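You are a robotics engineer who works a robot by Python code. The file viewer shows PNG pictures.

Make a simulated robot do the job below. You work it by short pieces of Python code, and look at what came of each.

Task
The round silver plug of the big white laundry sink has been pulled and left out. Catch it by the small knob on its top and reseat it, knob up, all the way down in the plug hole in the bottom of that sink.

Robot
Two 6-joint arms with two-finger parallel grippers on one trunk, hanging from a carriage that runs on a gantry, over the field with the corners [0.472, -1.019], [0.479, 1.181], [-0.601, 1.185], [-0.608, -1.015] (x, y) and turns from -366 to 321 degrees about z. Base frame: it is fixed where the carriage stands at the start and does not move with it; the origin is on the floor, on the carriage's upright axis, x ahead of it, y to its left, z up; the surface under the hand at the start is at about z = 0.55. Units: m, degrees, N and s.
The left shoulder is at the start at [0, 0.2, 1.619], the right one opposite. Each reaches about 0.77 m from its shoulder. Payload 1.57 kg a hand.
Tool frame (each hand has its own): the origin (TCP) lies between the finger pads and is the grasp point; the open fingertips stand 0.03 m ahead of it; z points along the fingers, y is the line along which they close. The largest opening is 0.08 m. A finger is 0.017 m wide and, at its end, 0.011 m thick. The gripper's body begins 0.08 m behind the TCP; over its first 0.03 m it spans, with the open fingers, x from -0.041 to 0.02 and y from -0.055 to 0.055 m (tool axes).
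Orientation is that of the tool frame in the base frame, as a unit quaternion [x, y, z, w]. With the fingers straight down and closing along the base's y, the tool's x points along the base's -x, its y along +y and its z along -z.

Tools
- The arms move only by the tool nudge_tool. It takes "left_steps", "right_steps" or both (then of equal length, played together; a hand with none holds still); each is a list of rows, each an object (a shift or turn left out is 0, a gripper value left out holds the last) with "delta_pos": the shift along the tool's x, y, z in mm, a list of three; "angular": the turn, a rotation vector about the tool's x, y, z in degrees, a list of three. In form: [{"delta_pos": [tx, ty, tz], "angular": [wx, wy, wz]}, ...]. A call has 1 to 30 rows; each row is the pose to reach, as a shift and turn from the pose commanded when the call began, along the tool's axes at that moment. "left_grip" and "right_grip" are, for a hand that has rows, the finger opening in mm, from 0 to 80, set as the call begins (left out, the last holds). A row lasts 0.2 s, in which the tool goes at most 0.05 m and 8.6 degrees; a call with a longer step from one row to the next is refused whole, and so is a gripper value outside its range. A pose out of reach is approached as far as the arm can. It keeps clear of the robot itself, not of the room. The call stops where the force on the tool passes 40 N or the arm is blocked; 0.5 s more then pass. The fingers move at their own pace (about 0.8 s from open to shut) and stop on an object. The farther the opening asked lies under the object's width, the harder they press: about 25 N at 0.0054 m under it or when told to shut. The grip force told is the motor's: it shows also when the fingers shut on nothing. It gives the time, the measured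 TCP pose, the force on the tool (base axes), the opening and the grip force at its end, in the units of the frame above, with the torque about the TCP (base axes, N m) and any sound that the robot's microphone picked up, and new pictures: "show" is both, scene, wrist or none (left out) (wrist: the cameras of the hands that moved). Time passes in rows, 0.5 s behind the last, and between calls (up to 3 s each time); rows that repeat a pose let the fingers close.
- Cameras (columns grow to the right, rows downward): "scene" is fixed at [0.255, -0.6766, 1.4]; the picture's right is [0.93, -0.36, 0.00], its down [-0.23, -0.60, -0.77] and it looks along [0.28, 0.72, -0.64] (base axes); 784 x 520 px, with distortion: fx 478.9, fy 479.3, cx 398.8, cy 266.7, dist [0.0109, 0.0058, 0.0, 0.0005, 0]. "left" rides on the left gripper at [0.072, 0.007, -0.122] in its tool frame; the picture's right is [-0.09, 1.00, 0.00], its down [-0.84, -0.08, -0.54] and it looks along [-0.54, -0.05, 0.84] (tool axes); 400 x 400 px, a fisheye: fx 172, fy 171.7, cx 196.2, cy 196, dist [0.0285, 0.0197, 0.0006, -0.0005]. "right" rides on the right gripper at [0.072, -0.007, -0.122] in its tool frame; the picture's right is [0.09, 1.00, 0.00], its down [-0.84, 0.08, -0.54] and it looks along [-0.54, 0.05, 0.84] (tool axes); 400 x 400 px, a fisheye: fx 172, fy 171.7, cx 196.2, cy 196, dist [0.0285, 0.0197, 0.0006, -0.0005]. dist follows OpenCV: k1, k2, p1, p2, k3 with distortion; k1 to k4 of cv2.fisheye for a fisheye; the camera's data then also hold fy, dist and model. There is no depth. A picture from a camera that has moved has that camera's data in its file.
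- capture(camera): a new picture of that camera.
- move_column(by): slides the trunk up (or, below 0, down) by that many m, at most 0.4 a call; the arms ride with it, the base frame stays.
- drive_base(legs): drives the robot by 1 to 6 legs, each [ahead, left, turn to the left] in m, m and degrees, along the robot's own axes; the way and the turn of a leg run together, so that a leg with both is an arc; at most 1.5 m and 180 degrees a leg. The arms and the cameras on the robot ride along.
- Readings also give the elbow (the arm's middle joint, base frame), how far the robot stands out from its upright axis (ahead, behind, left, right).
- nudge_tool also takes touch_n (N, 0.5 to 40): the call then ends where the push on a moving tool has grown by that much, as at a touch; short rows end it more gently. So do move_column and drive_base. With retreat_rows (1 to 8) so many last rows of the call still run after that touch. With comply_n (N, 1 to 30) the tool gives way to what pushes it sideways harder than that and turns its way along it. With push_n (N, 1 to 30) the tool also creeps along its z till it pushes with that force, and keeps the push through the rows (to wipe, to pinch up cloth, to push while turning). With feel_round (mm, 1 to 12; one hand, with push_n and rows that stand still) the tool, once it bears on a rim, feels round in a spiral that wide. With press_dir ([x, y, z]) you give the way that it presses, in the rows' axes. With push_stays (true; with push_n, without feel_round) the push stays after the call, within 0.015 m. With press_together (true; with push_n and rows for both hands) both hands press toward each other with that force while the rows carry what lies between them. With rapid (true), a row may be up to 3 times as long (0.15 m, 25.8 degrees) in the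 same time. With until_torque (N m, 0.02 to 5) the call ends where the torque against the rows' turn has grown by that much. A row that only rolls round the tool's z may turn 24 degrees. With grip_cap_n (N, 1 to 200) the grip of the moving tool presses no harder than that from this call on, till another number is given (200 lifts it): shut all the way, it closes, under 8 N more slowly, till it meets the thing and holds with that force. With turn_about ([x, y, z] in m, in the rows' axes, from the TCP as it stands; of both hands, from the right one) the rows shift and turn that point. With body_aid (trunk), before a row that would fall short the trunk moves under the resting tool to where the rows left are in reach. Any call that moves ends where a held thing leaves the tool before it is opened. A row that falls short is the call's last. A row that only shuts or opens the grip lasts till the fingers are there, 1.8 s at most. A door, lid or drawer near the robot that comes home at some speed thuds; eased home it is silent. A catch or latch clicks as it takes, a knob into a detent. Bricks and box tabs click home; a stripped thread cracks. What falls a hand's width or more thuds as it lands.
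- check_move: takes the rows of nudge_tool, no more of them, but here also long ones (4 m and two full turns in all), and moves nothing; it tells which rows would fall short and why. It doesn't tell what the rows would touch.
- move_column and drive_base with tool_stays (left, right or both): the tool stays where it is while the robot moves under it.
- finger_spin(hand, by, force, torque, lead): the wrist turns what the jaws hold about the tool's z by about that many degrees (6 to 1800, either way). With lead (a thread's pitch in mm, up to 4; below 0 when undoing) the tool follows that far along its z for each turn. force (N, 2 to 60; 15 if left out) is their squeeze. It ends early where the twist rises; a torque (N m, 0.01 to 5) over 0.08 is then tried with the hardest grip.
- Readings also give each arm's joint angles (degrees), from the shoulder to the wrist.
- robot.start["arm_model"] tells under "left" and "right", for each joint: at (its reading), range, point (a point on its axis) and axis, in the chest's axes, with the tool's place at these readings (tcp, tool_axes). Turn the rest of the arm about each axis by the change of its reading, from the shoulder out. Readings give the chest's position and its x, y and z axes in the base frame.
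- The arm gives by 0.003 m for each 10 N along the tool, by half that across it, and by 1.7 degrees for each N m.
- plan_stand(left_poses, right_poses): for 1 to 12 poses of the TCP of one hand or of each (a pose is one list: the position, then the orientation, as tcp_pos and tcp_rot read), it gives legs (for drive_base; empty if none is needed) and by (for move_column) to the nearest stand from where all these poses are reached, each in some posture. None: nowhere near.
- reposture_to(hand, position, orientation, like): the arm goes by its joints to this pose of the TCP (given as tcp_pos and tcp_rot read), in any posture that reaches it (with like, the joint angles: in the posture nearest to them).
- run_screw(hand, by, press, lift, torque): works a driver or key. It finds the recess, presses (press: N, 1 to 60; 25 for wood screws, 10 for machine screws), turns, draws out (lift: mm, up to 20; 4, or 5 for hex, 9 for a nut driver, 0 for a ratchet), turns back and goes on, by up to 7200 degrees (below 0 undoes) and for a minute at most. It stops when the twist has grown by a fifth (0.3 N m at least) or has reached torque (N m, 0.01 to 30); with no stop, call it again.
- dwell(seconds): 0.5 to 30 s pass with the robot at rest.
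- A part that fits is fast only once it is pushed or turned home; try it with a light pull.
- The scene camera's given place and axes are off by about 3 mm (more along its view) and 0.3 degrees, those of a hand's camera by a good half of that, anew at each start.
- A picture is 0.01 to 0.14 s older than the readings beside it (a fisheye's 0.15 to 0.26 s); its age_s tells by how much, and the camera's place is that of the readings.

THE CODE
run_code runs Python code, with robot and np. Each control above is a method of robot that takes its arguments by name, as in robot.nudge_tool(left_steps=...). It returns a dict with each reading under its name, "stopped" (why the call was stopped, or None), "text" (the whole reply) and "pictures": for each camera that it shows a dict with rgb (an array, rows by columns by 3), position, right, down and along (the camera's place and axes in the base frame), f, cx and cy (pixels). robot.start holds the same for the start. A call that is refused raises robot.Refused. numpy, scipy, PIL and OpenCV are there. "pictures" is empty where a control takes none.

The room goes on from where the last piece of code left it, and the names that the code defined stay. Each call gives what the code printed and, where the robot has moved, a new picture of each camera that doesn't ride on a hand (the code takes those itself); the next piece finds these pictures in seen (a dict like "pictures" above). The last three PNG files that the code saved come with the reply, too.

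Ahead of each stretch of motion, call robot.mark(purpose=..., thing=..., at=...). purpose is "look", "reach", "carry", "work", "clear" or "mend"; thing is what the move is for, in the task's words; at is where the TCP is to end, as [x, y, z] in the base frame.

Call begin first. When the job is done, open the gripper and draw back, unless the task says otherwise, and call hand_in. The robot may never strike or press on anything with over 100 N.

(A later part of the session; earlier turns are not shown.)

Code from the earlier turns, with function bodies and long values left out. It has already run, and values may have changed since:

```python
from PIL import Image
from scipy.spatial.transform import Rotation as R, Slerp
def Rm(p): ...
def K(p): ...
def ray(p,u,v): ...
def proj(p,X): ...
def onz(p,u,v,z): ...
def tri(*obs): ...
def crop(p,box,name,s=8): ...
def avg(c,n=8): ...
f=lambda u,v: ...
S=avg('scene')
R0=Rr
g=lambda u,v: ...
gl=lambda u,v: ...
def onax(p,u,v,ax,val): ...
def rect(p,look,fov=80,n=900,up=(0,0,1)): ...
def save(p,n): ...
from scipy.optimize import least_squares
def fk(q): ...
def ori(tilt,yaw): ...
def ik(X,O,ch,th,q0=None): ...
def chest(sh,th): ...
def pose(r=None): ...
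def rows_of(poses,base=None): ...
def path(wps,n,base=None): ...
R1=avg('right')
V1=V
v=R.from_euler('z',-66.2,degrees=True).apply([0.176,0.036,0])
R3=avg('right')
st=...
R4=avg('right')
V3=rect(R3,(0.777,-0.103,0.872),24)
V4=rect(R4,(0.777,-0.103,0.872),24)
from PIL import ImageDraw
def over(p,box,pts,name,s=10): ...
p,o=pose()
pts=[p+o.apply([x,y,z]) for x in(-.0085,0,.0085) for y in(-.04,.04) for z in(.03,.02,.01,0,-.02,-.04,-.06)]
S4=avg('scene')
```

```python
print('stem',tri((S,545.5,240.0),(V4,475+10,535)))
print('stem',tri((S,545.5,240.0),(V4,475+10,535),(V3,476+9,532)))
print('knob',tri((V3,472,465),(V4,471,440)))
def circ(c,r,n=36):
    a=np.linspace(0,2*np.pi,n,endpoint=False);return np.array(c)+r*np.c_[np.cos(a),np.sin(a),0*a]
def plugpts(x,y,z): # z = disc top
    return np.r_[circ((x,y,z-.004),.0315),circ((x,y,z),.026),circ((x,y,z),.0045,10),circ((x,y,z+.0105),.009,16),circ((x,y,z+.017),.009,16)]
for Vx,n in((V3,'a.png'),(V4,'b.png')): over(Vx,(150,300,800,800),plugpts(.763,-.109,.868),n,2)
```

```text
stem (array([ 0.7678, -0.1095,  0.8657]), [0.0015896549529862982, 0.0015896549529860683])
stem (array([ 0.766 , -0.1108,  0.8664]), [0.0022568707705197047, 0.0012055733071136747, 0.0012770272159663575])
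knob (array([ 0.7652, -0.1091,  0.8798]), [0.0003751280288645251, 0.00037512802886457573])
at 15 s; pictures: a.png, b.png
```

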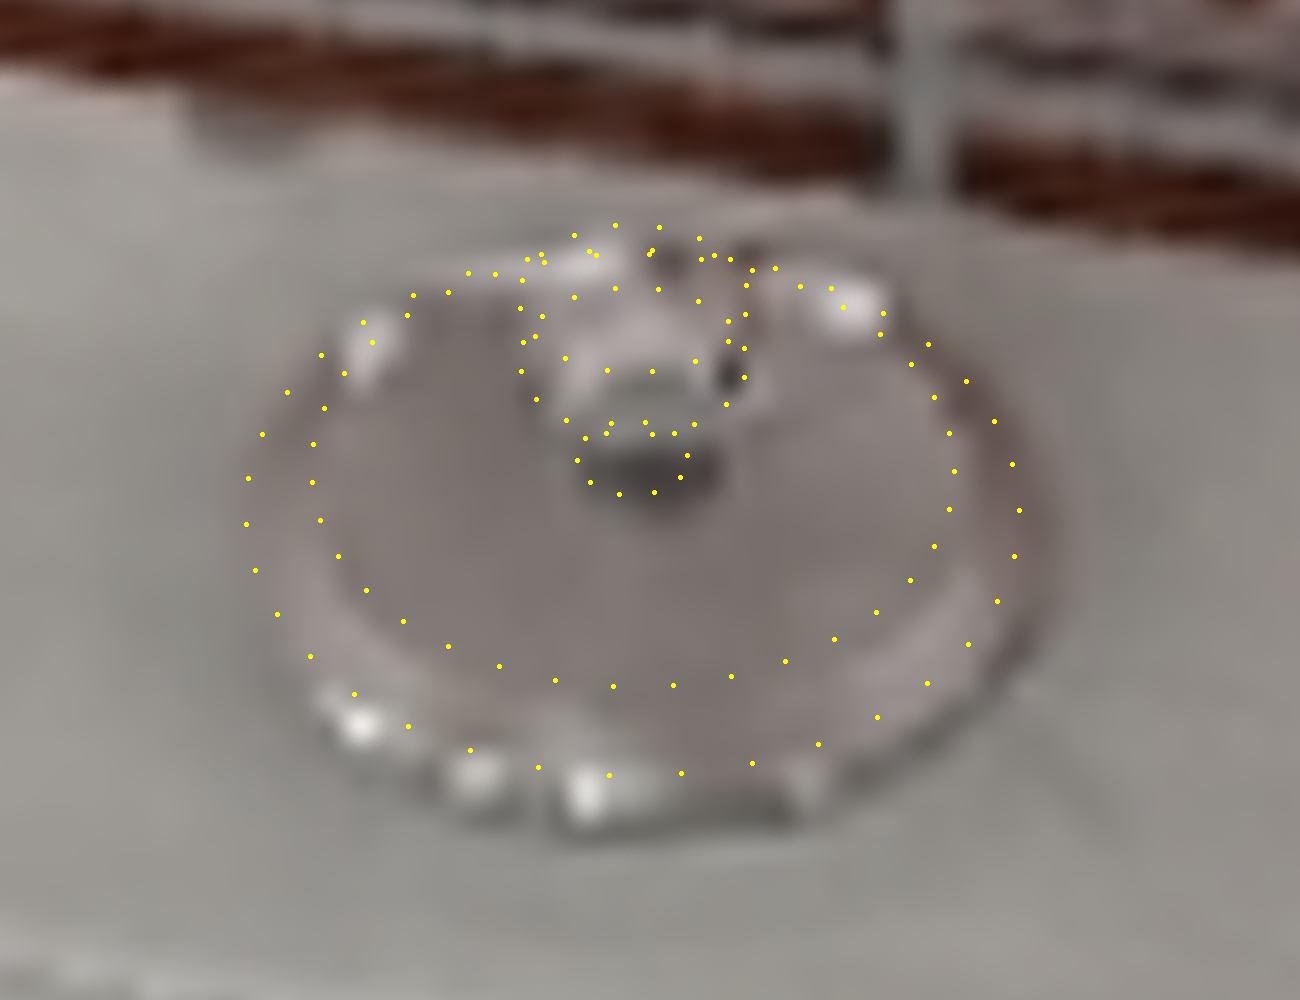

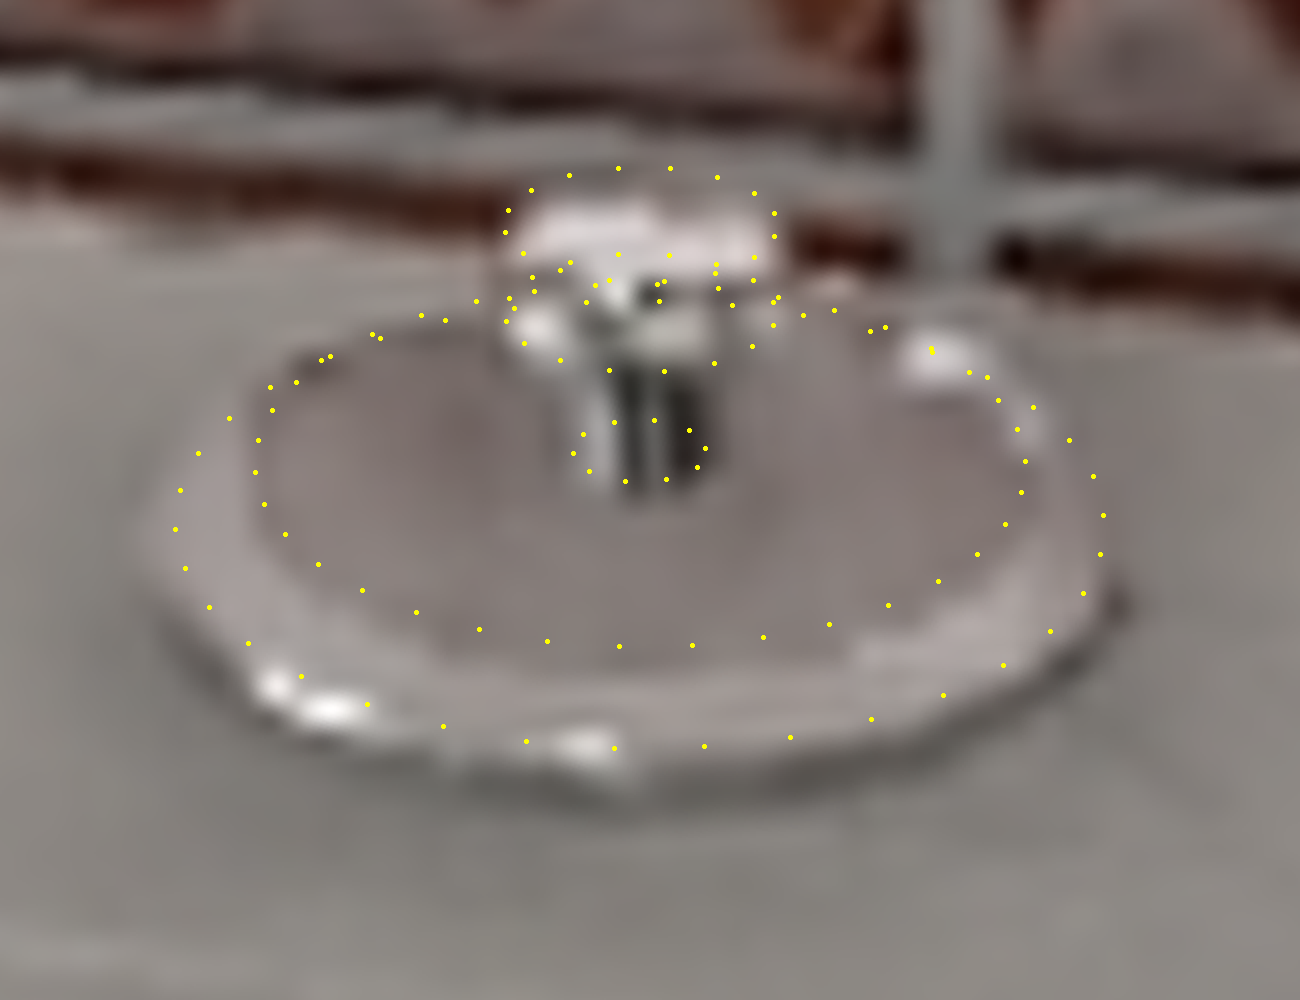

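```python
Kn=np.array([.763,-.1095,.880]);Og=ori(23,12)
hov=Kn-Og.apply([0,0,.0225+.023])
rows=rows_of(path([(hov,Og)],7))
c=robot.check_move(right_steps=rows);print(c['text'])
print(ik(Kn-Og.apply([0,0,.0225]),Og,np.array(st['chest position']),66.2))
if 'every row' in c['text']:
    robot.mark(purpose='reach',thing='knob of the round silver plug',at=(Kn-Og.apply([0,0,.0225])).tolist())
    st=robot.nudge_tool(right_steps=rows,right_grip=40);print(st['text'])
    R5=avg('right');crop(R5,(0,0,400,400),'a.png',3)
    V5=rect(R5,(0.763,-0.109,0.875),40)
    def plugpts(x,y,z): # z = disc top
        return np.r_[circ((x,y,z-.004),.033),circ((x,y,z),.027),circ((x,y,z),.0045,10),circ((x,y,z+.0105),.009,16),circ((x,y,z+.016),.009,16)]
    p,o=pose()
    fp=[p+o.apply([x,y,z]) for x in(-.0085,0,.0085) for y in(-.02,.02) for z in(.03,)]
    over(V5,(0,100,900,800),np.r_[plugpts(.763,-.1095,.867),fp],'b.png',2)
```

```text
every row is in reach
(array([ 54.2158,  16.7734,   0.    ,  46.9374,   0.0086, -40.7065,
        -0.0211]), np.float64(2.1895941380312726e-11), array([[ 0.3599, -0.1951,  1.6175],
       [ 0.3599, -0.1951,  1.5223],
       [ 0.3856, -0.1897,  1.4353],
       [ 0.4768, -0.1703,  1.2419],
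       [ 0.5282, -0.1594,  1.1787],
       [ 0.6684, -0.1296,  1.1078],
       [ 0.6952, -0.1239,  1.0434]]))
time: 16.7
left_tcp_pos: [0.0873, 0.1756, 0.9019]
left_tcp_rot: [-0.53, 0.811, 0.136, 0.208]
left_force: [0.3, 0.5, -0.2]
left_ft_torque: [0.0, 0.04, -0.02]
left_gripper_width: 0.0799
left_gripper_force: 0.1
left_joint angles: [0.0, -21.4, 0.0, 86.9, 0.1, -36.9, -0.1]
left_elbow: [-0.0385, -0.1059, 1.225]
right_tcp_pos: [0.7463, -0.1158, 0.9207]
right_tcp_rot: [-0.104, 0.974, 0.023, 0.201]
right_force: [-0.8, -0.3, 0.0]
right_ft_torque: [0.02, -0.02, 0.01]
right_gripper_width: 0.04
right_gripper_force: 0.1
right_joint angles: [54.8, 11.0, 0.0, 61.7, 0.5, -49.5, -0.8]
right_elbow: [0.4508, -0.1757, 1.2326]
right joints allow a turn about the tool's z of: [170.0, -170.0]
trunk travel left (down, up): [-0.521, 0.115]
robot x, y, heading: [0.1785, -0.1147, 66.0]
stands out: [0.292, 0.138, 0.263, 0.554]
chest position: [0.1773, -0.1146, 1.5223]
chest axes: [[0.4026, 0.9154, 0.0], [-0.9154, 0.4026, 0.0], [0.0, 0.0, 1.0]]
at 17 s; pictures: scene, a.png, b.png
```

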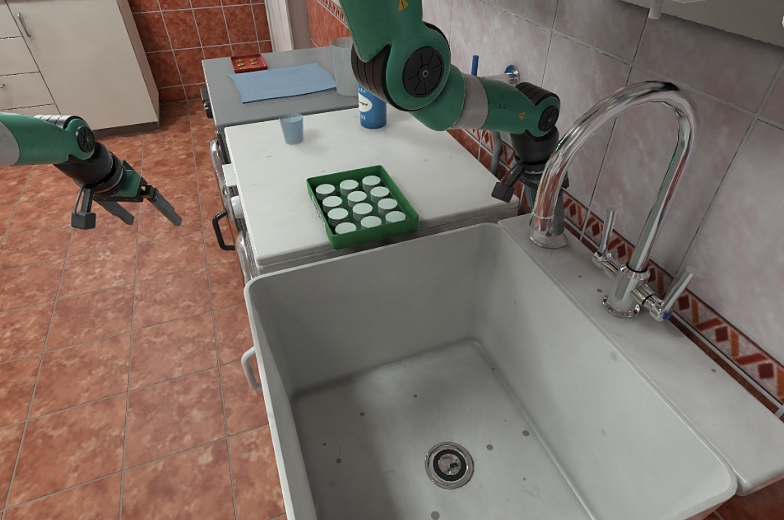

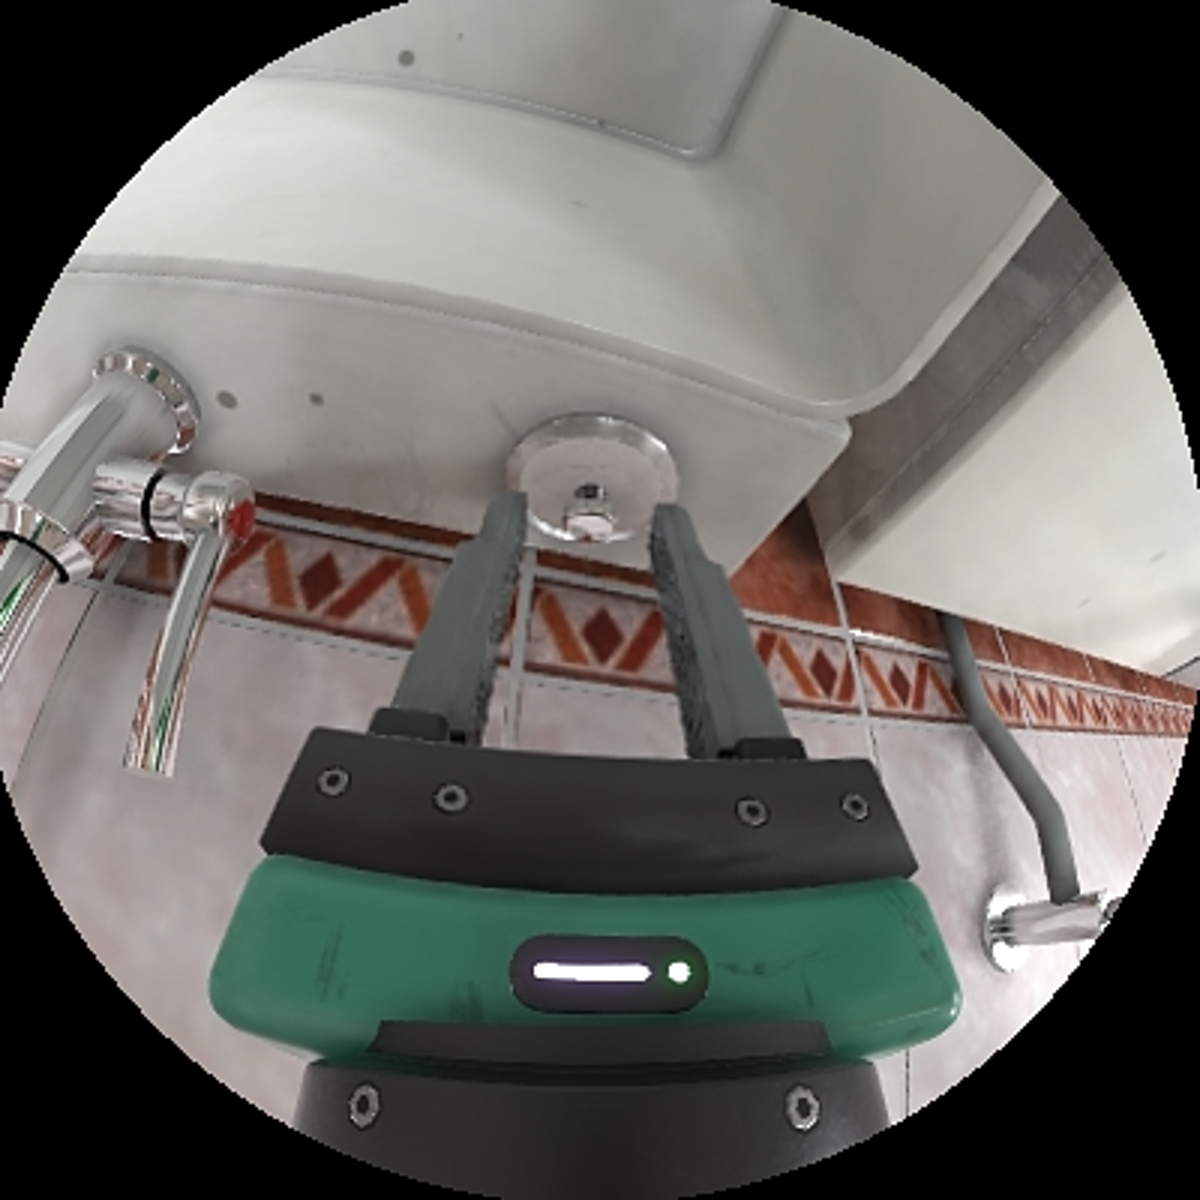

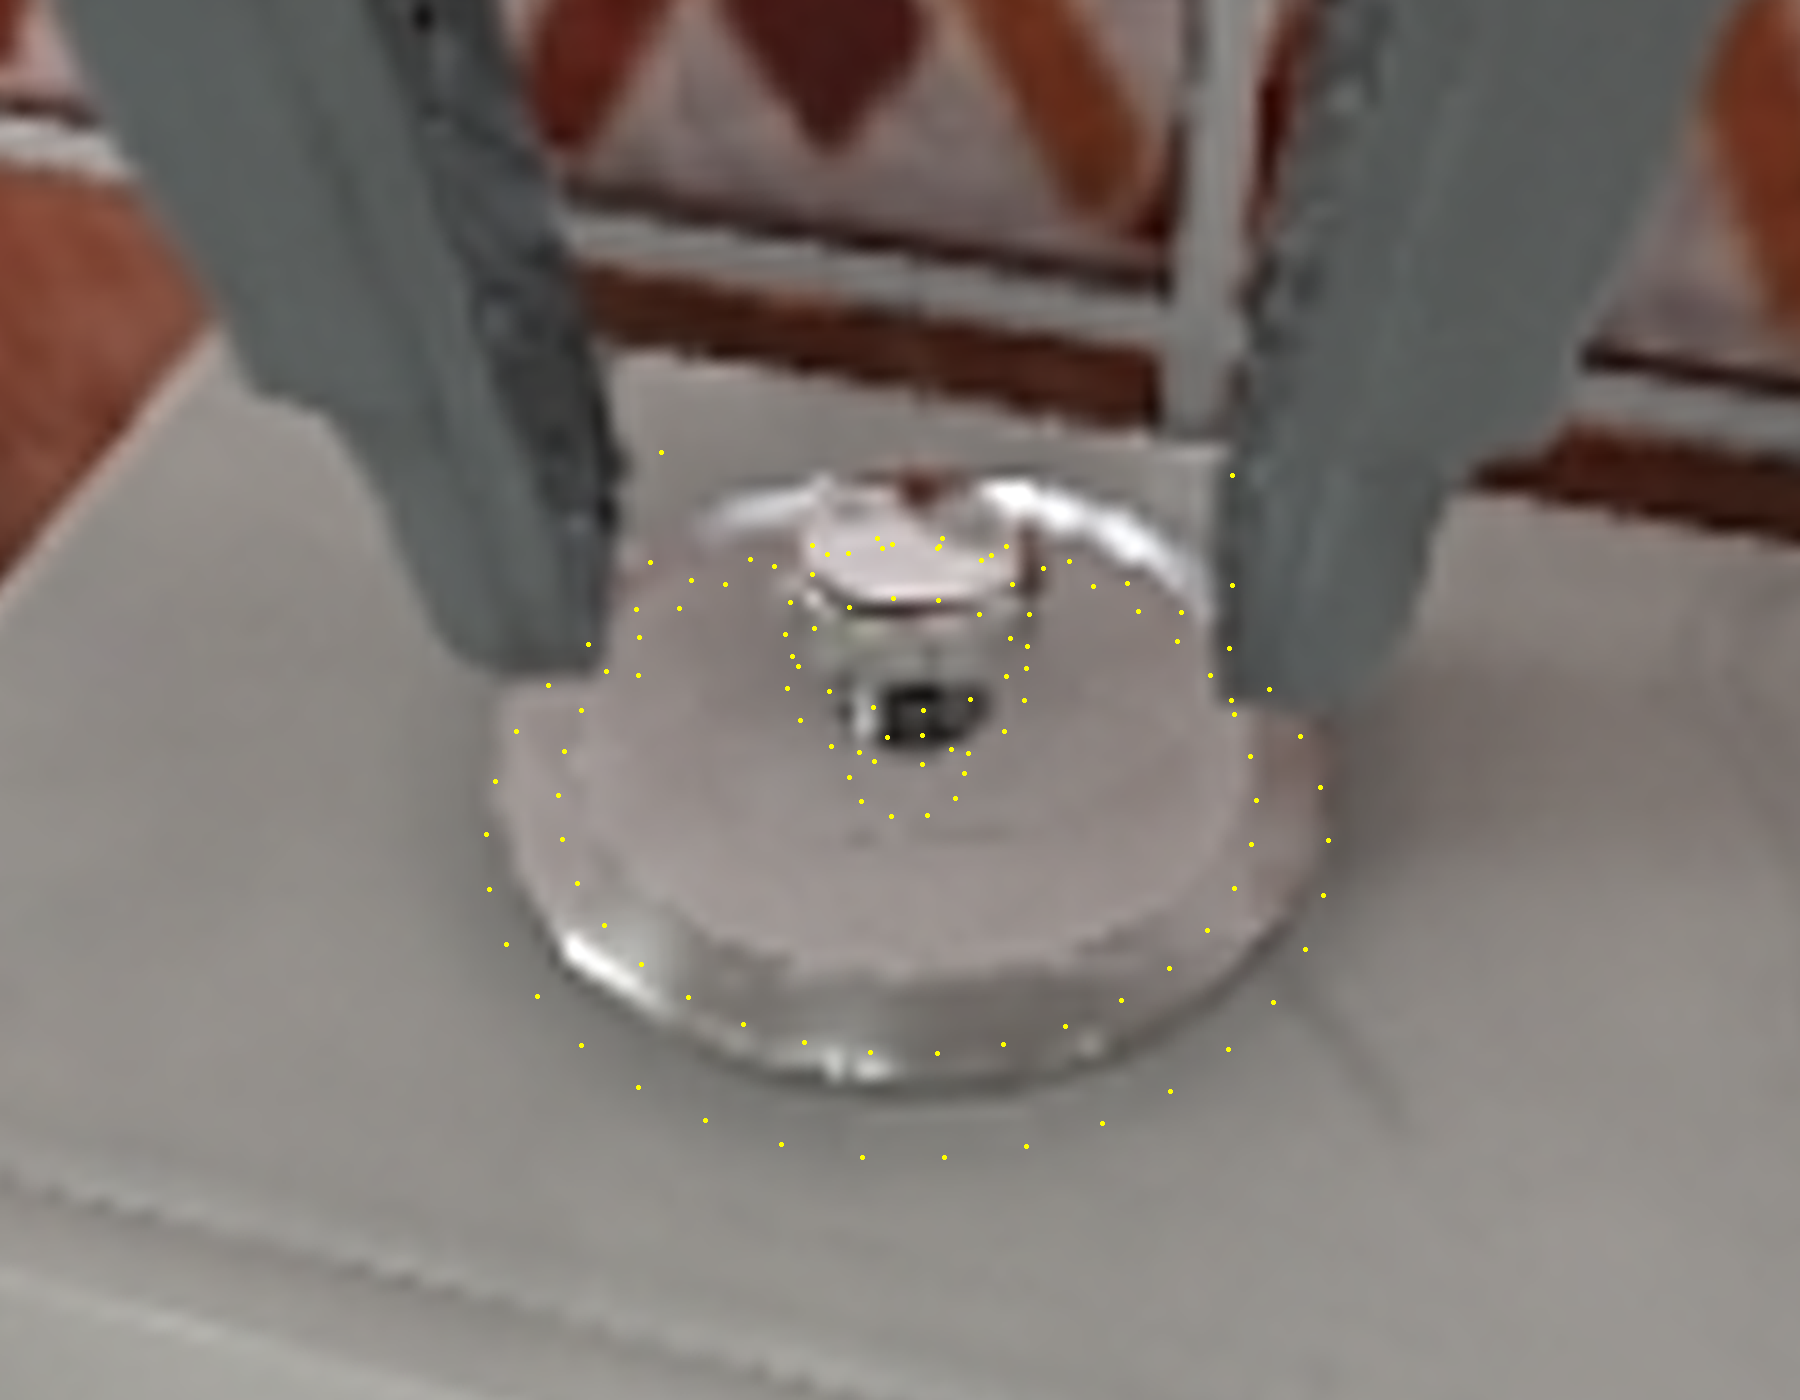

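```python
print('knob top',tri((V4,471,421),(V5,455,372)))
print('stem front',tri((V4,475,550),(V5,457,477)),tri((V4,475,550),(V5,457,477),(V3,476,558)))
print('disc front',tri((V4,466,690),(V5,456,642)),tri((V4,466,690),(V5,456,642),(V3,478,712)))
h=lambda u,v:((u+.5)/3-.5,(v+.5)/3-.5)
print('spot',tri((R4,*h(308,575)),(R5,*h(227,399))))
for Vx,w,uv in((V3,407,(476,562)),(V4,492,(466,572)),(V5,421,(457,490))):
    o_,d_=ray(Vx,*uv)
    print([o_+d_*D/2/np.sin(np.arctan(w/2/Vx['f'])) for D in(.064,.066,.068,.070)])
S5=avg('scene');p,o=pose()
over(S5,(490,170,600,270),[p+o.apply([x,y,z]) for x in(-.0085,.0085) for y in(-.02,-.031) for z in(.03,)],'b.png',10)
crop(R5,(160,130,235,195),'a.png',16)
```

```text
knob top (array([ 0.7802, -0.1052,  0.8753]), [0.00011946344111253045, 0.00011946344111266998])
stem front (array([ 0.7734, -0.1074,  0.8584]), [8.395577691386888e-05, 8.395577691390968e-05]) (array([ 0.7675, -0.1091,  0.8612]), [0.0005393114352026284, 0.0024168194436870916, 0.002883221420771112])
disc front (array([ 0.7434, -0.1142,  0.8545]), [0.0011447209858908307, 0.0011447209858908753]) (array([ 0.7395, -0.1156,  0.8559]), [0.001959716412495261, 0.002478598513615897, 0.0035050344629375964])
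spot (array([ 0.7708, -0.2602,  0.8531]), [0.0009172554374369007, 0.0009172554374368513])
[array([ 0.7534, -0.1129,  0.8701]), array([ 0.7609, -0.1112,  0.863 ]), array([ 0.7683, -0.1096,  0.8559]), array([ 0.7758, -0.1079,  0.8487])]
[array([ 0.7517, -0.1111,  0.8672]), array([ 0.759 , -0.1094,  0.8629]), array([ 0.7664, -0.1078,  0.8587]), array([ 0.7738, -0.1061,  0.8545])]
[array([ 0.7617, -0.1105,  0.868 ]), array([ 0.7657, -0.1094,  0.8637]), array([ 0.7696, -0.1083,  0.8594]), array([ 0.7736, -0.1073,  0.855 ])]
at 17 s; pictures: b.png, a.png
```

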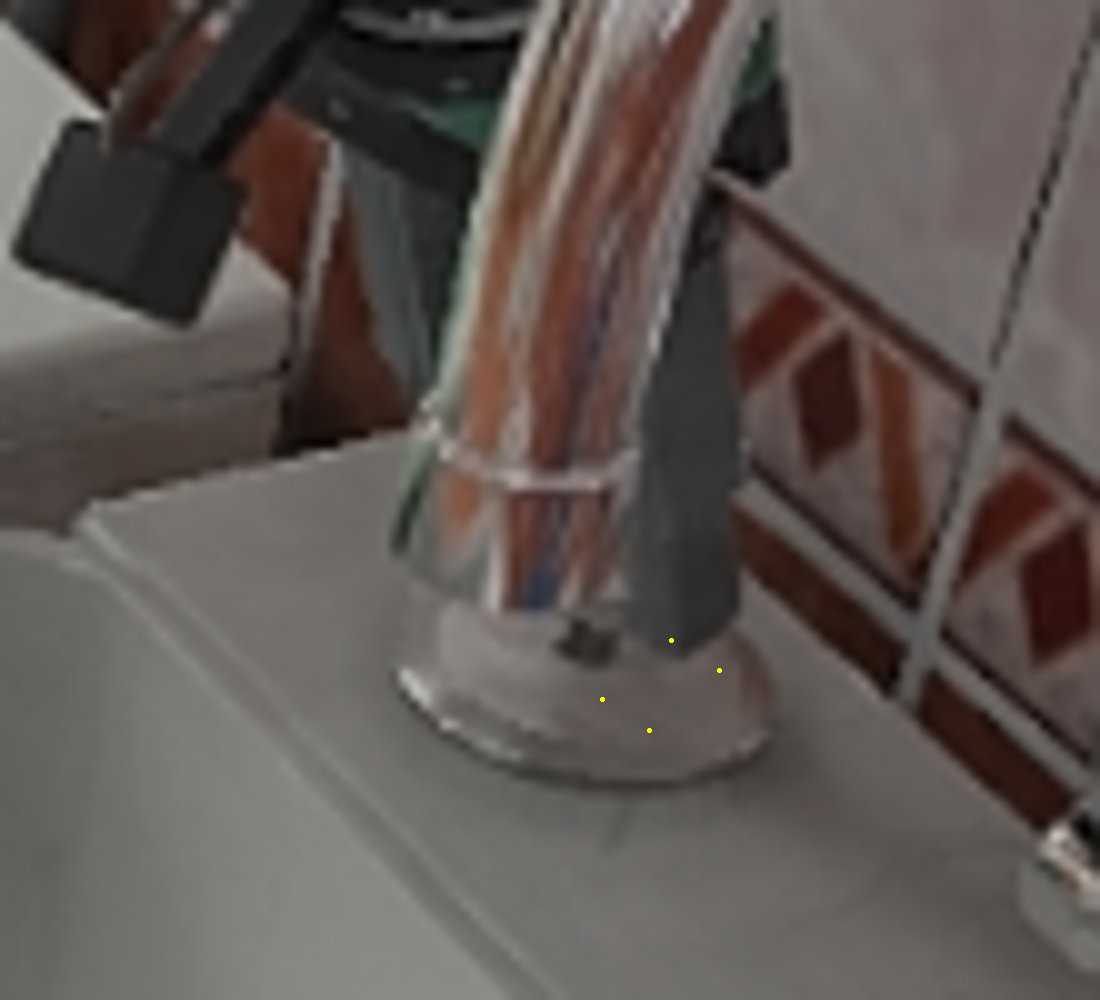

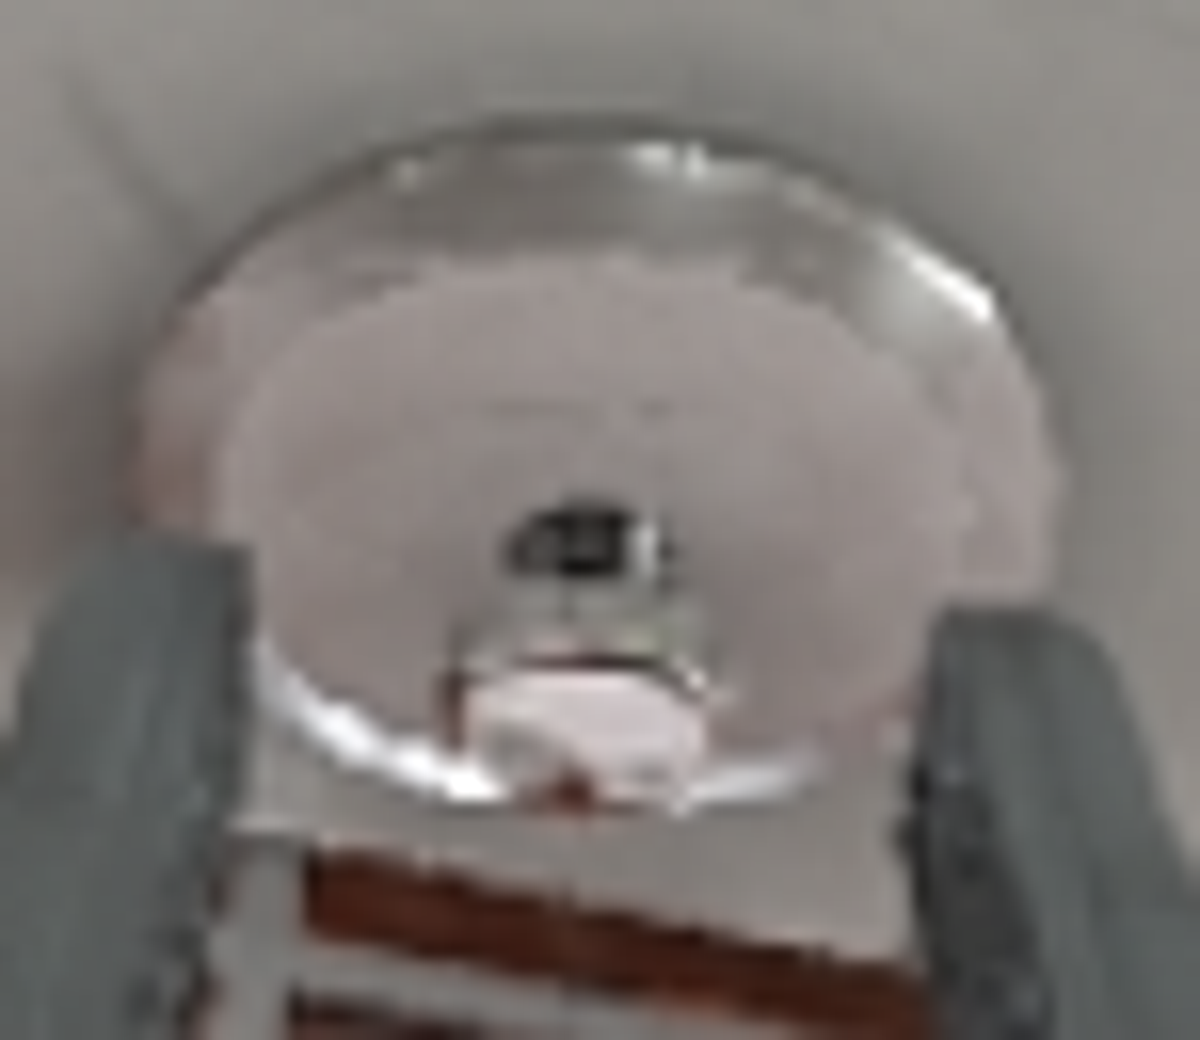

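```python
print('stem',tri((S,545.3,241.3),(V5,457+7,457)))
def fitc(pts):
    pts=np.array(pts)[:,:2];s=least_squares(lambda v:np.linalg.norm(pts-v[:2],axis=1)-v[2],[*pts.mean(0),.03]);return s.x,np.abs(s.fun).max()
rs=[(235,420),(205,475),(208,530),(270,603),(360,648),(450,668),(530,675),(620,665),(690,637),(730,600),(740,560),(715,490),(655,435),(590,398)]
rs=[(515+(u+.5)/14-.5-2.7,200+(v+.5)/14-.5+7.3) for u,v in rs]
r5=[(135,480),(142,390),(180,310),(280,220),(400,160),(500,138),(600,135),(700,145),(820,185),(920,238),(995,300),(1045,400),(1062,490),(1048,570),(820,775),(720,805),(470,803),(340,755),(265,695)]
r5=[(160+(u+.5)/16-.5-1,130+(v+.5)/16-.5) for u,v in r5]
for z in(.852,.856,.86,.864,.868):
    print(z,fitc([onz(S,*q,z) for q in rs]),fitc([onz(R5,*q,z) for q in r5]))
```

```text
stem (array([ 0.7693, -0.1093,  0.8655]), [0.0015311398640239665, 0.001531139864024107])
0.852 (array([ 0.7756, -0.1024,  0.0352]), np.float64(0.0009964539287068003)) (array([ 0.7812, -0.1061,  0.0367]), np.float64(0.0010060623723339643))
0.856 (array([ 0.7718, -0.1066,  0.0349]), np.float64(0.0009891805426947425)) (array([ 0.7774, -0.1071,  0.0357]), np.float64(0.0009799139014134498))
0.86 (array([ 0.768 , -0.1108,  0.0347]), np.float64(0.0009819071567157833)) (array([ 0.7736, -0.1081,  0.0348]), np.float64(0.0009537654304641527))
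0.864 (array([ 0.7642, -0.115 ,  0.0344]), np.float64(0.0009746337706139641)) (array([ 0.7698, -0.1091,  0.0338]), np.float64(0.0009276169594283623))
0.868 (array([ 0.7604, -0.1192,  0.0342]), np.float64(0.000967360384515302)) (array([ 0.766 , -0.1101,  0.0328]), np.float64(0.0009014684884800991))
at 17 s; pictures: none, as the robot has not moved
```

```python
Kn=np.array([.772,-.1085,.879])
gp=Kn-Og.apply([0,0,.0215])
robot.mark(purpose='reach',thing='knob of the round silver plug',at=gp.tolist())
st=robot.nudge_tool(right_steps=rows_of(path([(gp,Og)],5)),right_grip=30,touch_n=4);print(st['text'])
R6=avg('right');crop(R6,(150,120,245,205),'a.png',12)
V6=rect(R6,Kn,40);p,o=pose()
def plugpts(x,y,z):
    return np.r_[circ((x,y,z-.003),.0345),circ((x,y,z),.028),circ((x,y,z),.005,10),circ((x,y,z+.011),.0095,16),circ((x,y,z+.018),.0095,16)]
over(V6,(0,150,900,850),plugpts(.772,-.1085,.8645),'b.png',2)
```

```text
time: 18.5
left_tcp_pos: [0.0872, 0.1756, 0.9018]
left_tcp_rot: [-0.53, 0.811, 0.135, 0.208]
left_force: [-0.5, 0.3, 0.3]
left_ft_torque: [0.01, -0.02, -0.03]
left_gripper_width: 0.0799
left_gripper_force: 0.0
left_joint angles: [0.0, -21.4, 0.0, 86.9, 0.1, -36.9, -0.1]
left_elbow: [-0.0385, -0.1059, 1.225]
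right_tcp_pos: [0.7632, -0.1093, 0.9005]
right_tcp_rot: [-0.099, 0.976, 0.02, 0.194]
right_force: [0.2, -0.7, -1.0]
right_ft_torque: [0.02, 0.02, 0.0]
right_gripper_width: 0.03
right_gripper_force: 0.0
right_joint angles: [54.1, 19.9, 0.0, 42.0, -0.4, -39.2, 0.8]
right_elbow: [0.49, -0.1684, 1.2458]
right joints allow a turn about the tool's z of: [170.0, -170.0]
trunk travel left (down, up): [-0.521, 0.115]
robot x, y, heading: [0.1785, -0.1147, 66.0]
stands out: [0.292, 0.138, 0.263, 0.564]
chest position: [0.1773, -0.1146, 1.5223]
chest axes: [[0.4026, 0.9154, 0.0], [-0.9154, 0.4026, 0.0], [0.0, 0.0, 1.0]]
at 19 s; pictures: scene, a.png, b.png
```

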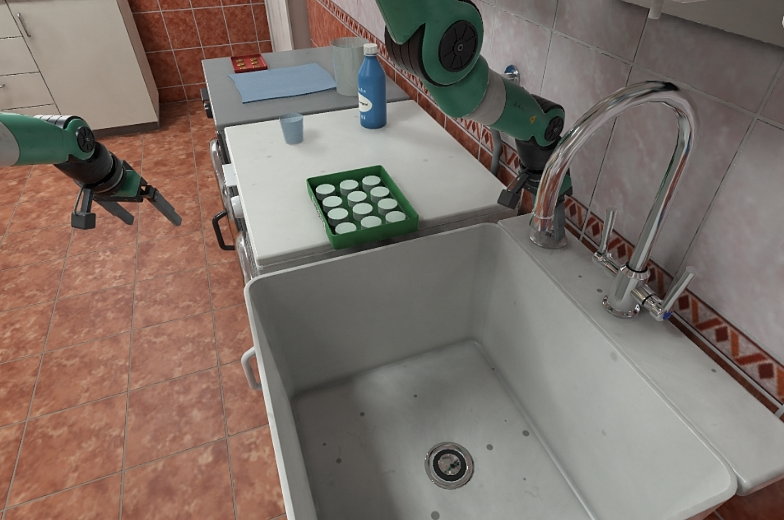

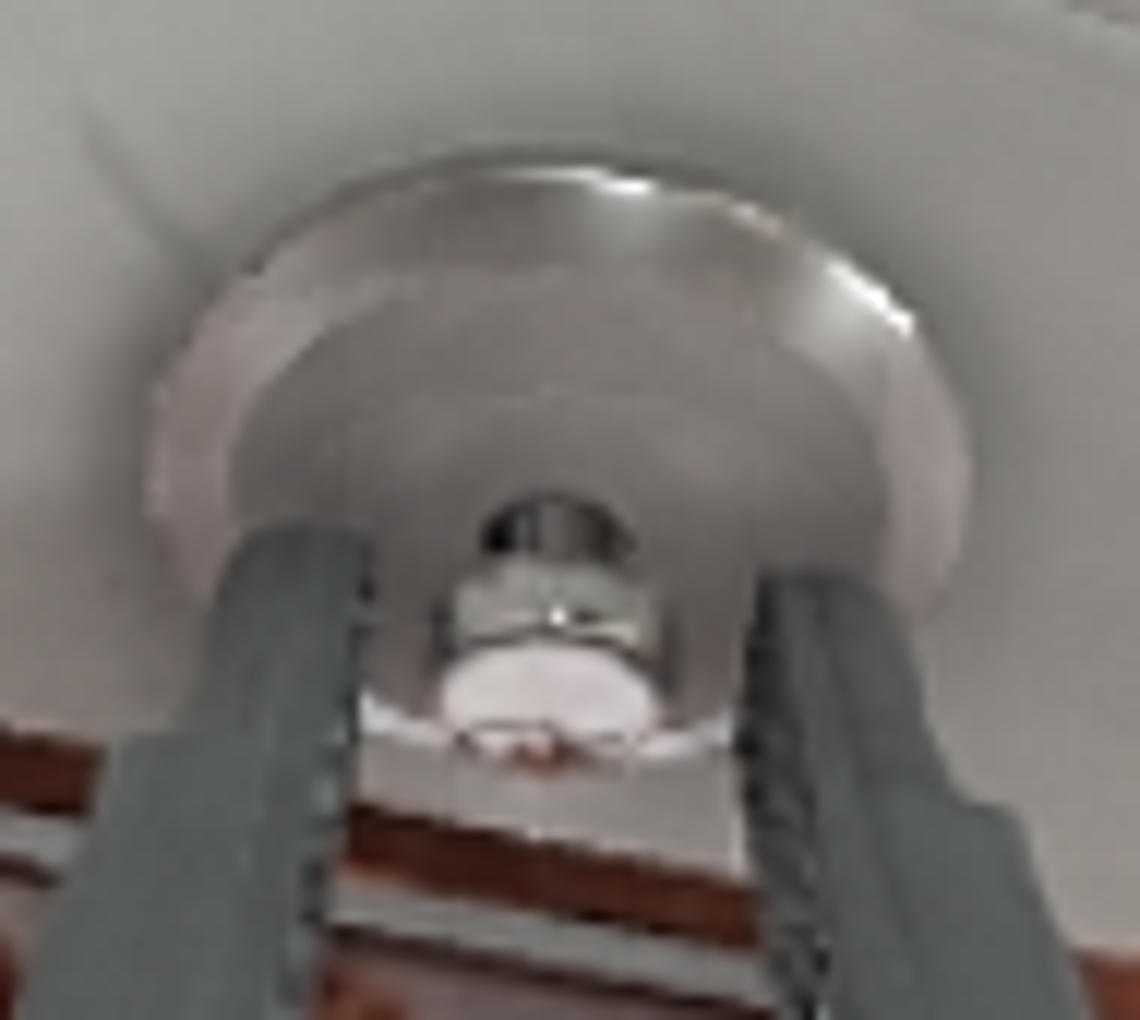

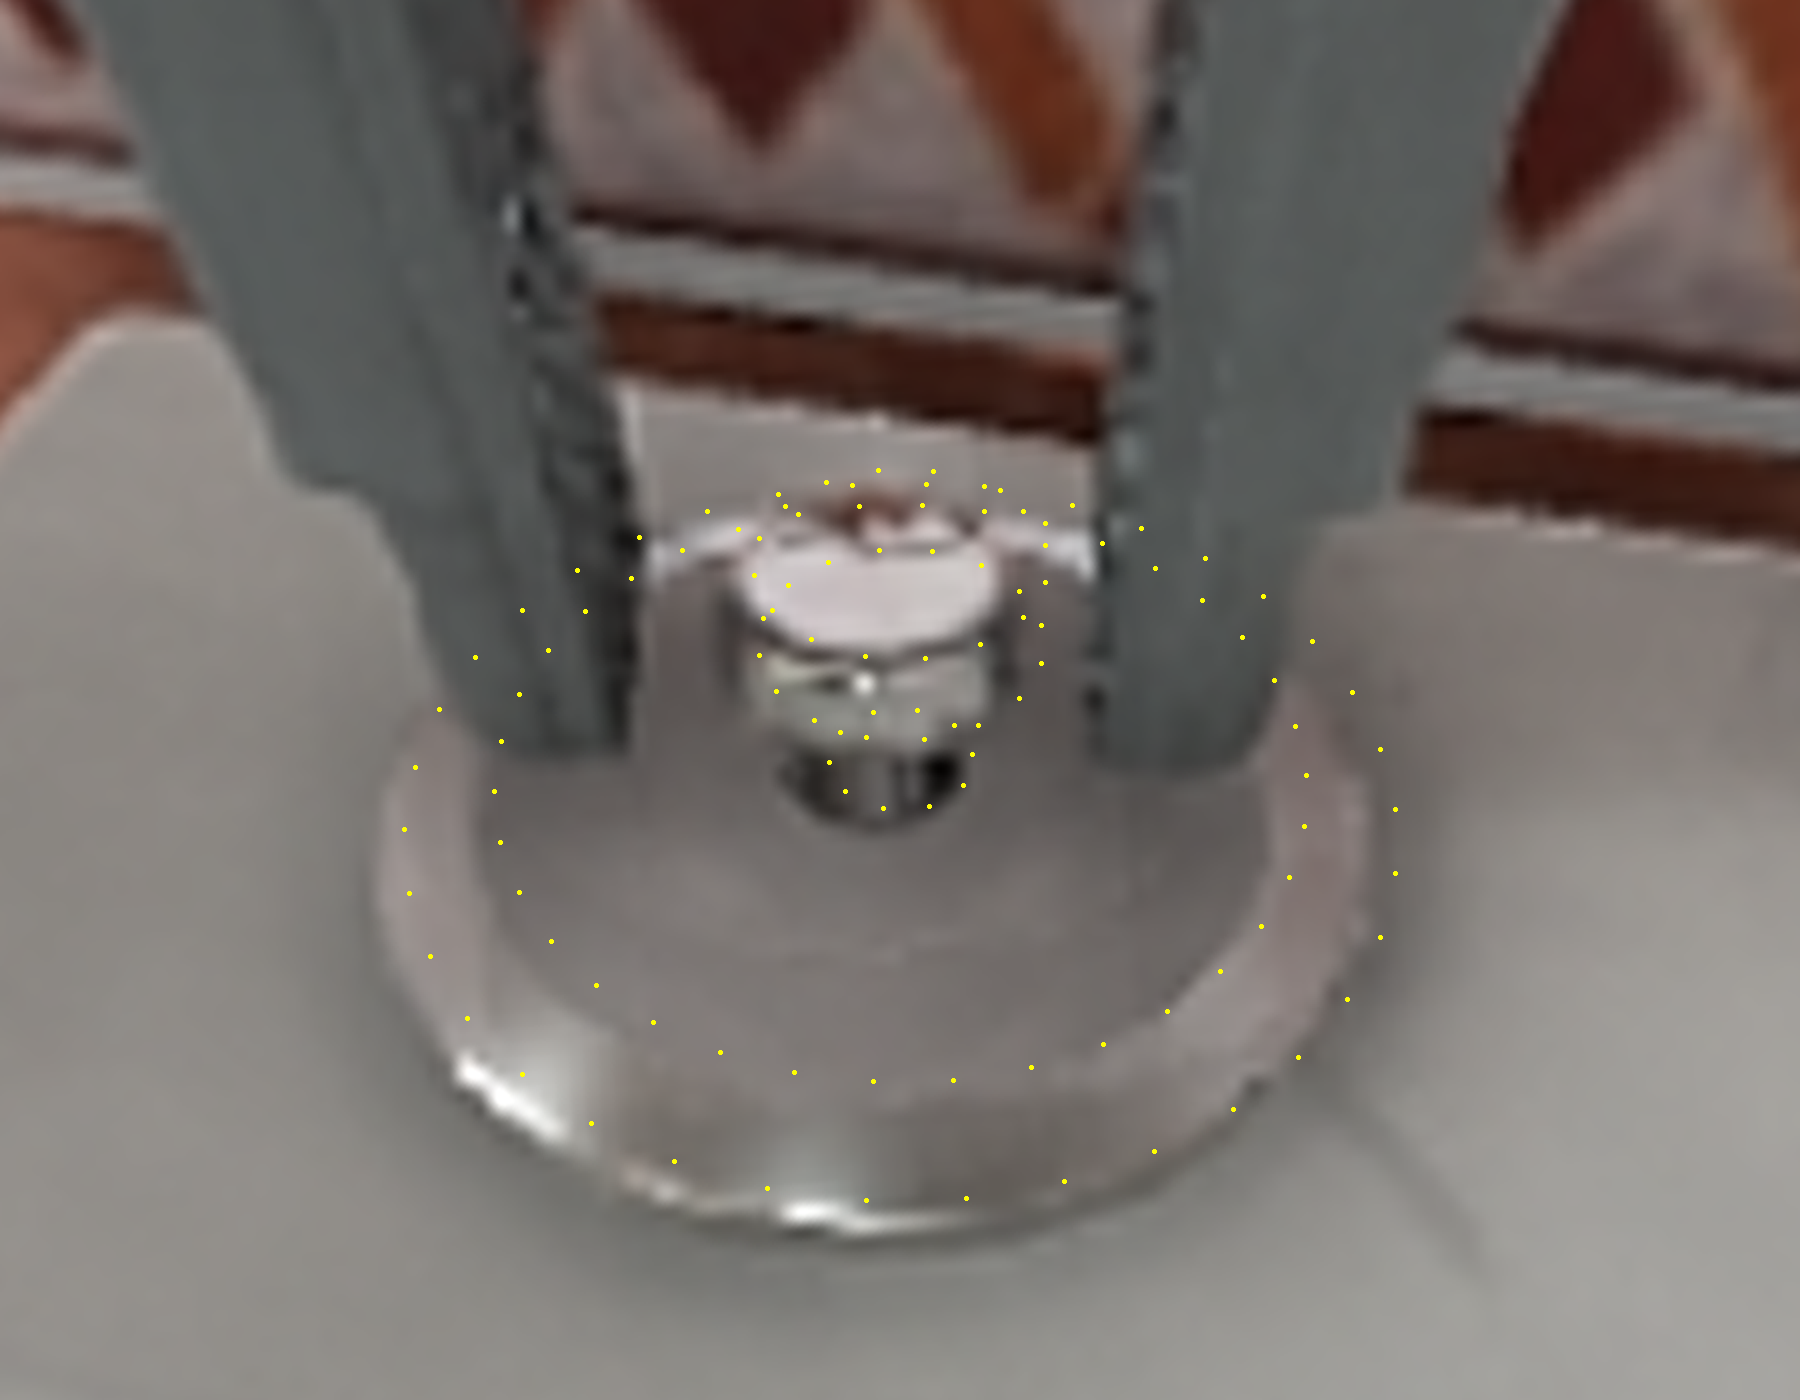

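```python
p,o=pose()
robot.mark(purpose='reach',thing='knob of the round silver plug',at=(p+[0,0,-.002]).tolist())
st=robot.nudge_tool(right_steps=rows_of([(p+[0,0,-.002],o)]*3),right_grip=0);print(st['text'])
R7=avg('right');crop(R7,(150,120,245,205),'a.png',12);st7=st
```

```text
time: 19.2
left_tcp_pos: [0.0872, 0.1756, 0.9017]
left_tcp_rot: [-0.53, 0.811, 0.135, 0.208]
left_force: [0.3, 0.3, 0.3]
left_mean force: [-0.32, 0.31, 0.13]
left_ft_torque: [-0.01, -0.01, 0.01]
left_gripper_width: 0.0799
left_gripper_force: 0.1
left_joint angles: [0.0, -21.3, 0.0, 86.9, 0.1, -36.8, -0.1]
left_elbow: [-0.0385, -0.1059, 1.225]
right_tcp_pos: [0.7632, -0.1083, 0.9002]
right_tcp_rot: [-0.1, 0.976, 0.019, 0.194]
right_force: [-2.3, -0.2, 5.6]
right_mean force: [-2.32, -0.24, 4.94]
right_ft_torque: [-0.04, 0.05, 0.0]
right_gripper_width: 0.0192
right_gripper_force: 25.0
right_joint angles: [54.1, 20.1, 0.0, 41.2, -0.4, -38.8, 0.8]
right_elbow: [0.4917, -0.1657, 1.2504]
right joints allow a turn about the tool's z of: [170.0, -170.0]
trunk travel left (down, up): [-0.521, 0.115]
robot x, y, heading: [0.1785, -0.1147, 66.0]
stands out: [0.292, 0.138, 0.263, 0.561]
chest position: [0.1773, -0.1146, 1.5224]
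chest axes: [[0.4026, 0.9154, 0.0], [-0.9154, 0.4026, 0.0], [0.0, 0.0, 1.0]]
at 19 s; pictures: scene, a.png
```

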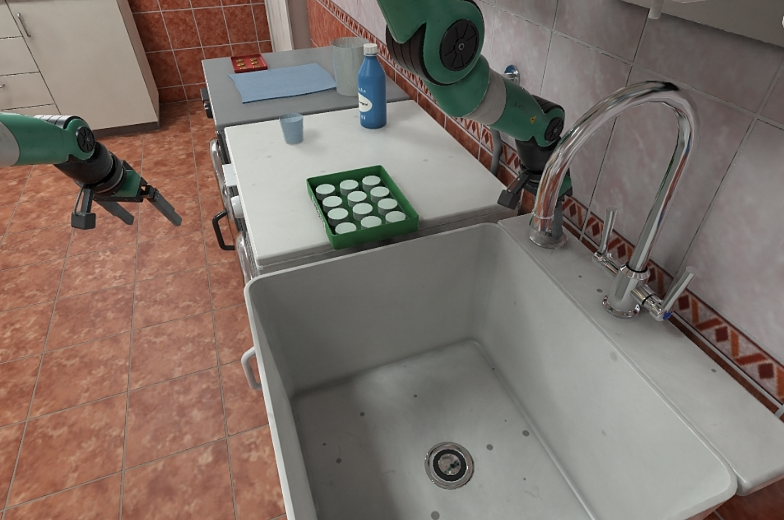

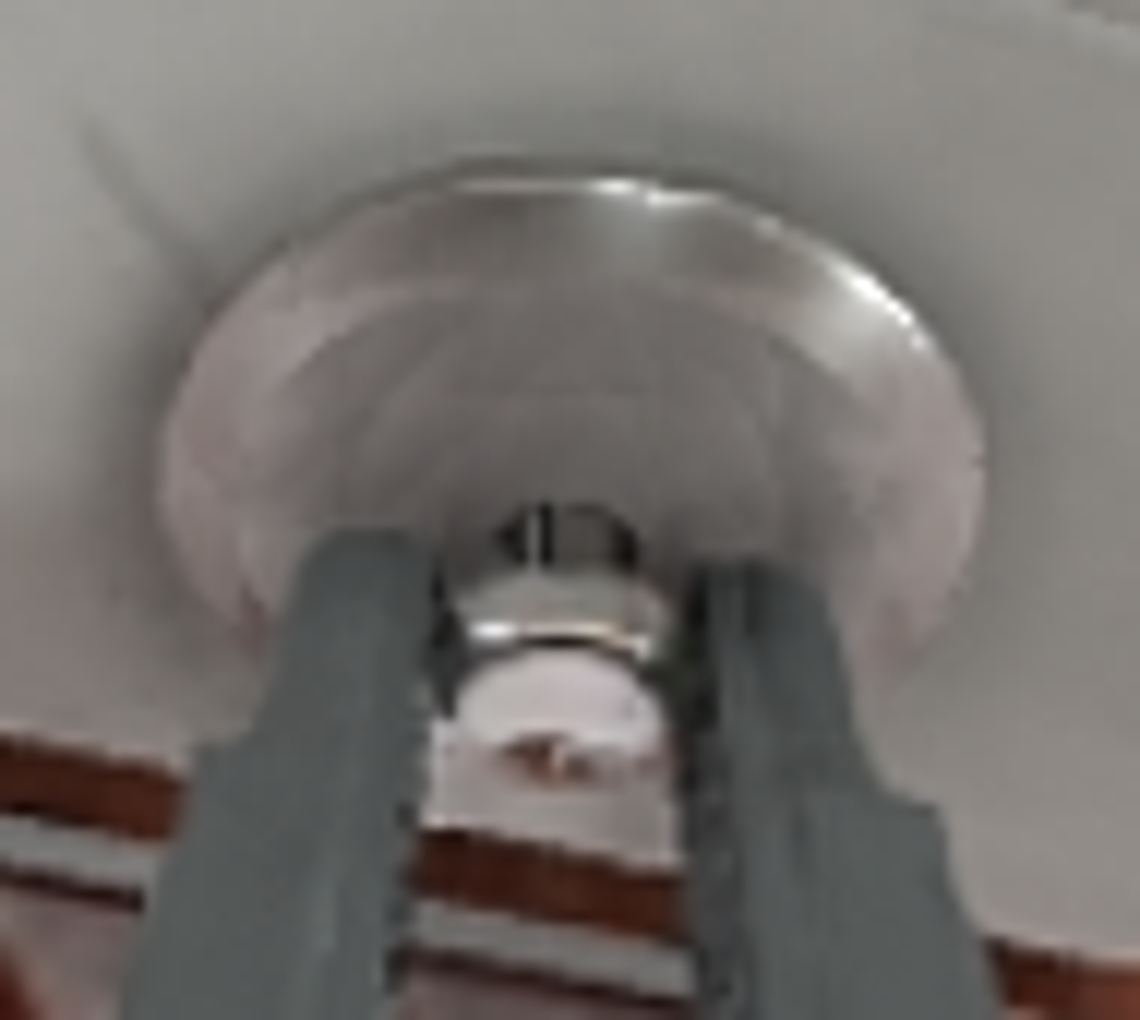

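```python
p,o=pose()
ct=o.inv().apply(np.array([.7718,-.1065,.861])-p);print('rim centre in tool',ct)
o7=o
def oy(dy): return R.from_euler('z',dy,degrees=True)*o7
print('drain from hand views',onz(R0,*f(410,378),.553),onz(R1,*h(477,201),.553),onz(S,449-2.7,465+5,.553))
Od=oy(-64)
D=np.array([.49,-.302,.553])
end=D+[0,0,.2]-Od.apply(ct)
wps=[(p+[-.006,-.001,.02],o),(p+[-.04,-.009,.027],o),(p+[-.105,-.028,.02],oy(-4)),(np.array([.56,-.215,.865]),oy(-32)),(end,Od)]
pp=path(wps,22);q=None
for X,O in pp:
    q,e,pts=ik(X,O,np.array(st['chest position']),66.2,q);print(X,q.round(0),round(e,1),pts[5])
rows=rows_of(pp);print(robot.check_move(right_steps=rows)['text'])
```

```text
rim centre in tool [0.0069 0.0001 0.0396]
drain from hand views [ 0.4891 -0.2984  0.553 ] [ 0.4966 -0.2971  0.553 ] [ 0.4936 -0.3025  0.553 ]
[ 0.7623 -0.1084  0.9078] [ 54.  18.   0.  47.  -1. -43.   1.] 0.0 [ 0.6781 -0.1255  1.1158]
[ 0.7593 -0.1089  0.9174] [ 54.  16.   0.  53.  -0. -47.   1.] 0.0 [ 0.675  -0.126   1.1253]
[ 0.7525 -0.1103  0.9226] [ 54.  13.   0.  58.  -0. -49.   1.] 0.0 [ 0.6682 -0.1273  1.1305]
[ 0.7371 -0.1139  0.9261] [ 54.   9.   0.  65.  -0. -52.   1.] 0.0 [ 0.6528 -0.1309  1.1341]
[ 0.7187 -0.1185  0.9272] [ 54.   5.   0.  71.  -0. -54.   1.] 0.0 [ 0.6344 -0.1355  1.1351]
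[ 0.6993 -0.1233  0.926 ] [ 54.   1.   0.  76.  -1. -54.   2.] 0.0 [ 0.6149 -0.1393  1.1339]
[ 0.6785 -0.129   0.9235] [ 54.  -3.   0.  79.  -2. -54.   4.] 0.0 [ 0.5937 -0.143   1.1315]
[ 0.6582 -0.1363  0.9202] [ 54.  -7.   0.  83.  -2. -54.   6.] 0.0 [ 0.5729 -0.1474  1.1281]
[ 0.6392 -0.1463  0.915 ] [ 54. -10.   0.  84.  -4. -52.   9.] 0.0 [ 0.5535 -0.1532  1.1229]
[ 0.6208 -0.1592  0.9067] [ 55. -13.   0.  85.  -6. -50.  14.] 0.0 [ 0.5348 -0.1596  1.1147]
[ 0.6032 -0.174   0.8963] [ 56. -15.   0.  84.  -8. -47.  19.] 0.0 [ 0.5175 -0.1664  1.1042]
[ 0.5864 -0.1897  0.8846] [ 57. -17.   0.  82. -11. -44.  26.] 0.0 [ 0.5019 -0.1733  1.0926]
[ 0.5704 -0.2051  0.8728] [ 60. -18.   0.  79. -13. -41.  32.] 0.0 [ 0.4881 -0.1802  1.0807]
[ 0.5554 -0.2193  0.8616] [ 62. -18.   0.  76. -16. -38.  37.] 0.0 [ 0.4758 -0.1868  1.0695]
[ 0.5414 -0.2327  0.8505] [ 65. -19.   0.  72. -18. -35.  41.] 0.0 [ 0.465  -0.1932  1.0584]
[ 0.5287 -0.2455  0.8394] [ 69. -18.   0.  68. -21. -32.  46.] 0.0 [ 0.4561 -0.1995  1.0473]
[ 0.5174 -0.2573  0.8286] [ 73. -17.   0.  63. -24. -29.  49.] 0.0 [ 0.4488 -0.2055  1.0365]
[ 0.5076 -0.2681  0.8186] [ 77. -16.   0.  59. -27. -26.  53.] 0.0 [ 0.4431 -0.2112  1.0265]
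[ 0.4993 -0.2774  0.8096] [ 81. -14.   0.  53. -30. -22.  56.] 0.0 [ 0.4388 -0.2164  1.0175]
[ 0.4927 -0.2852  0.802 ] [ 85. -12.   0.  49. -34. -20.  60.] 0.0 [ 0.4357 -0.2209  1.0099]
[ 0.4878 -0.2912  0.7961] [ 88. -11.   0.  44. -39. -17.  65.] 0.0 [ 0.4336 -0.2244  1.004 ]
[ 0.4846 -0.2951  0.7922] [ 90.  -9.   0.  41. -43. -16.  69.] 0.0 [ 0.4323 -0.2268  1.0001]
every row is in reach
at 19 s; pictures: scene
```

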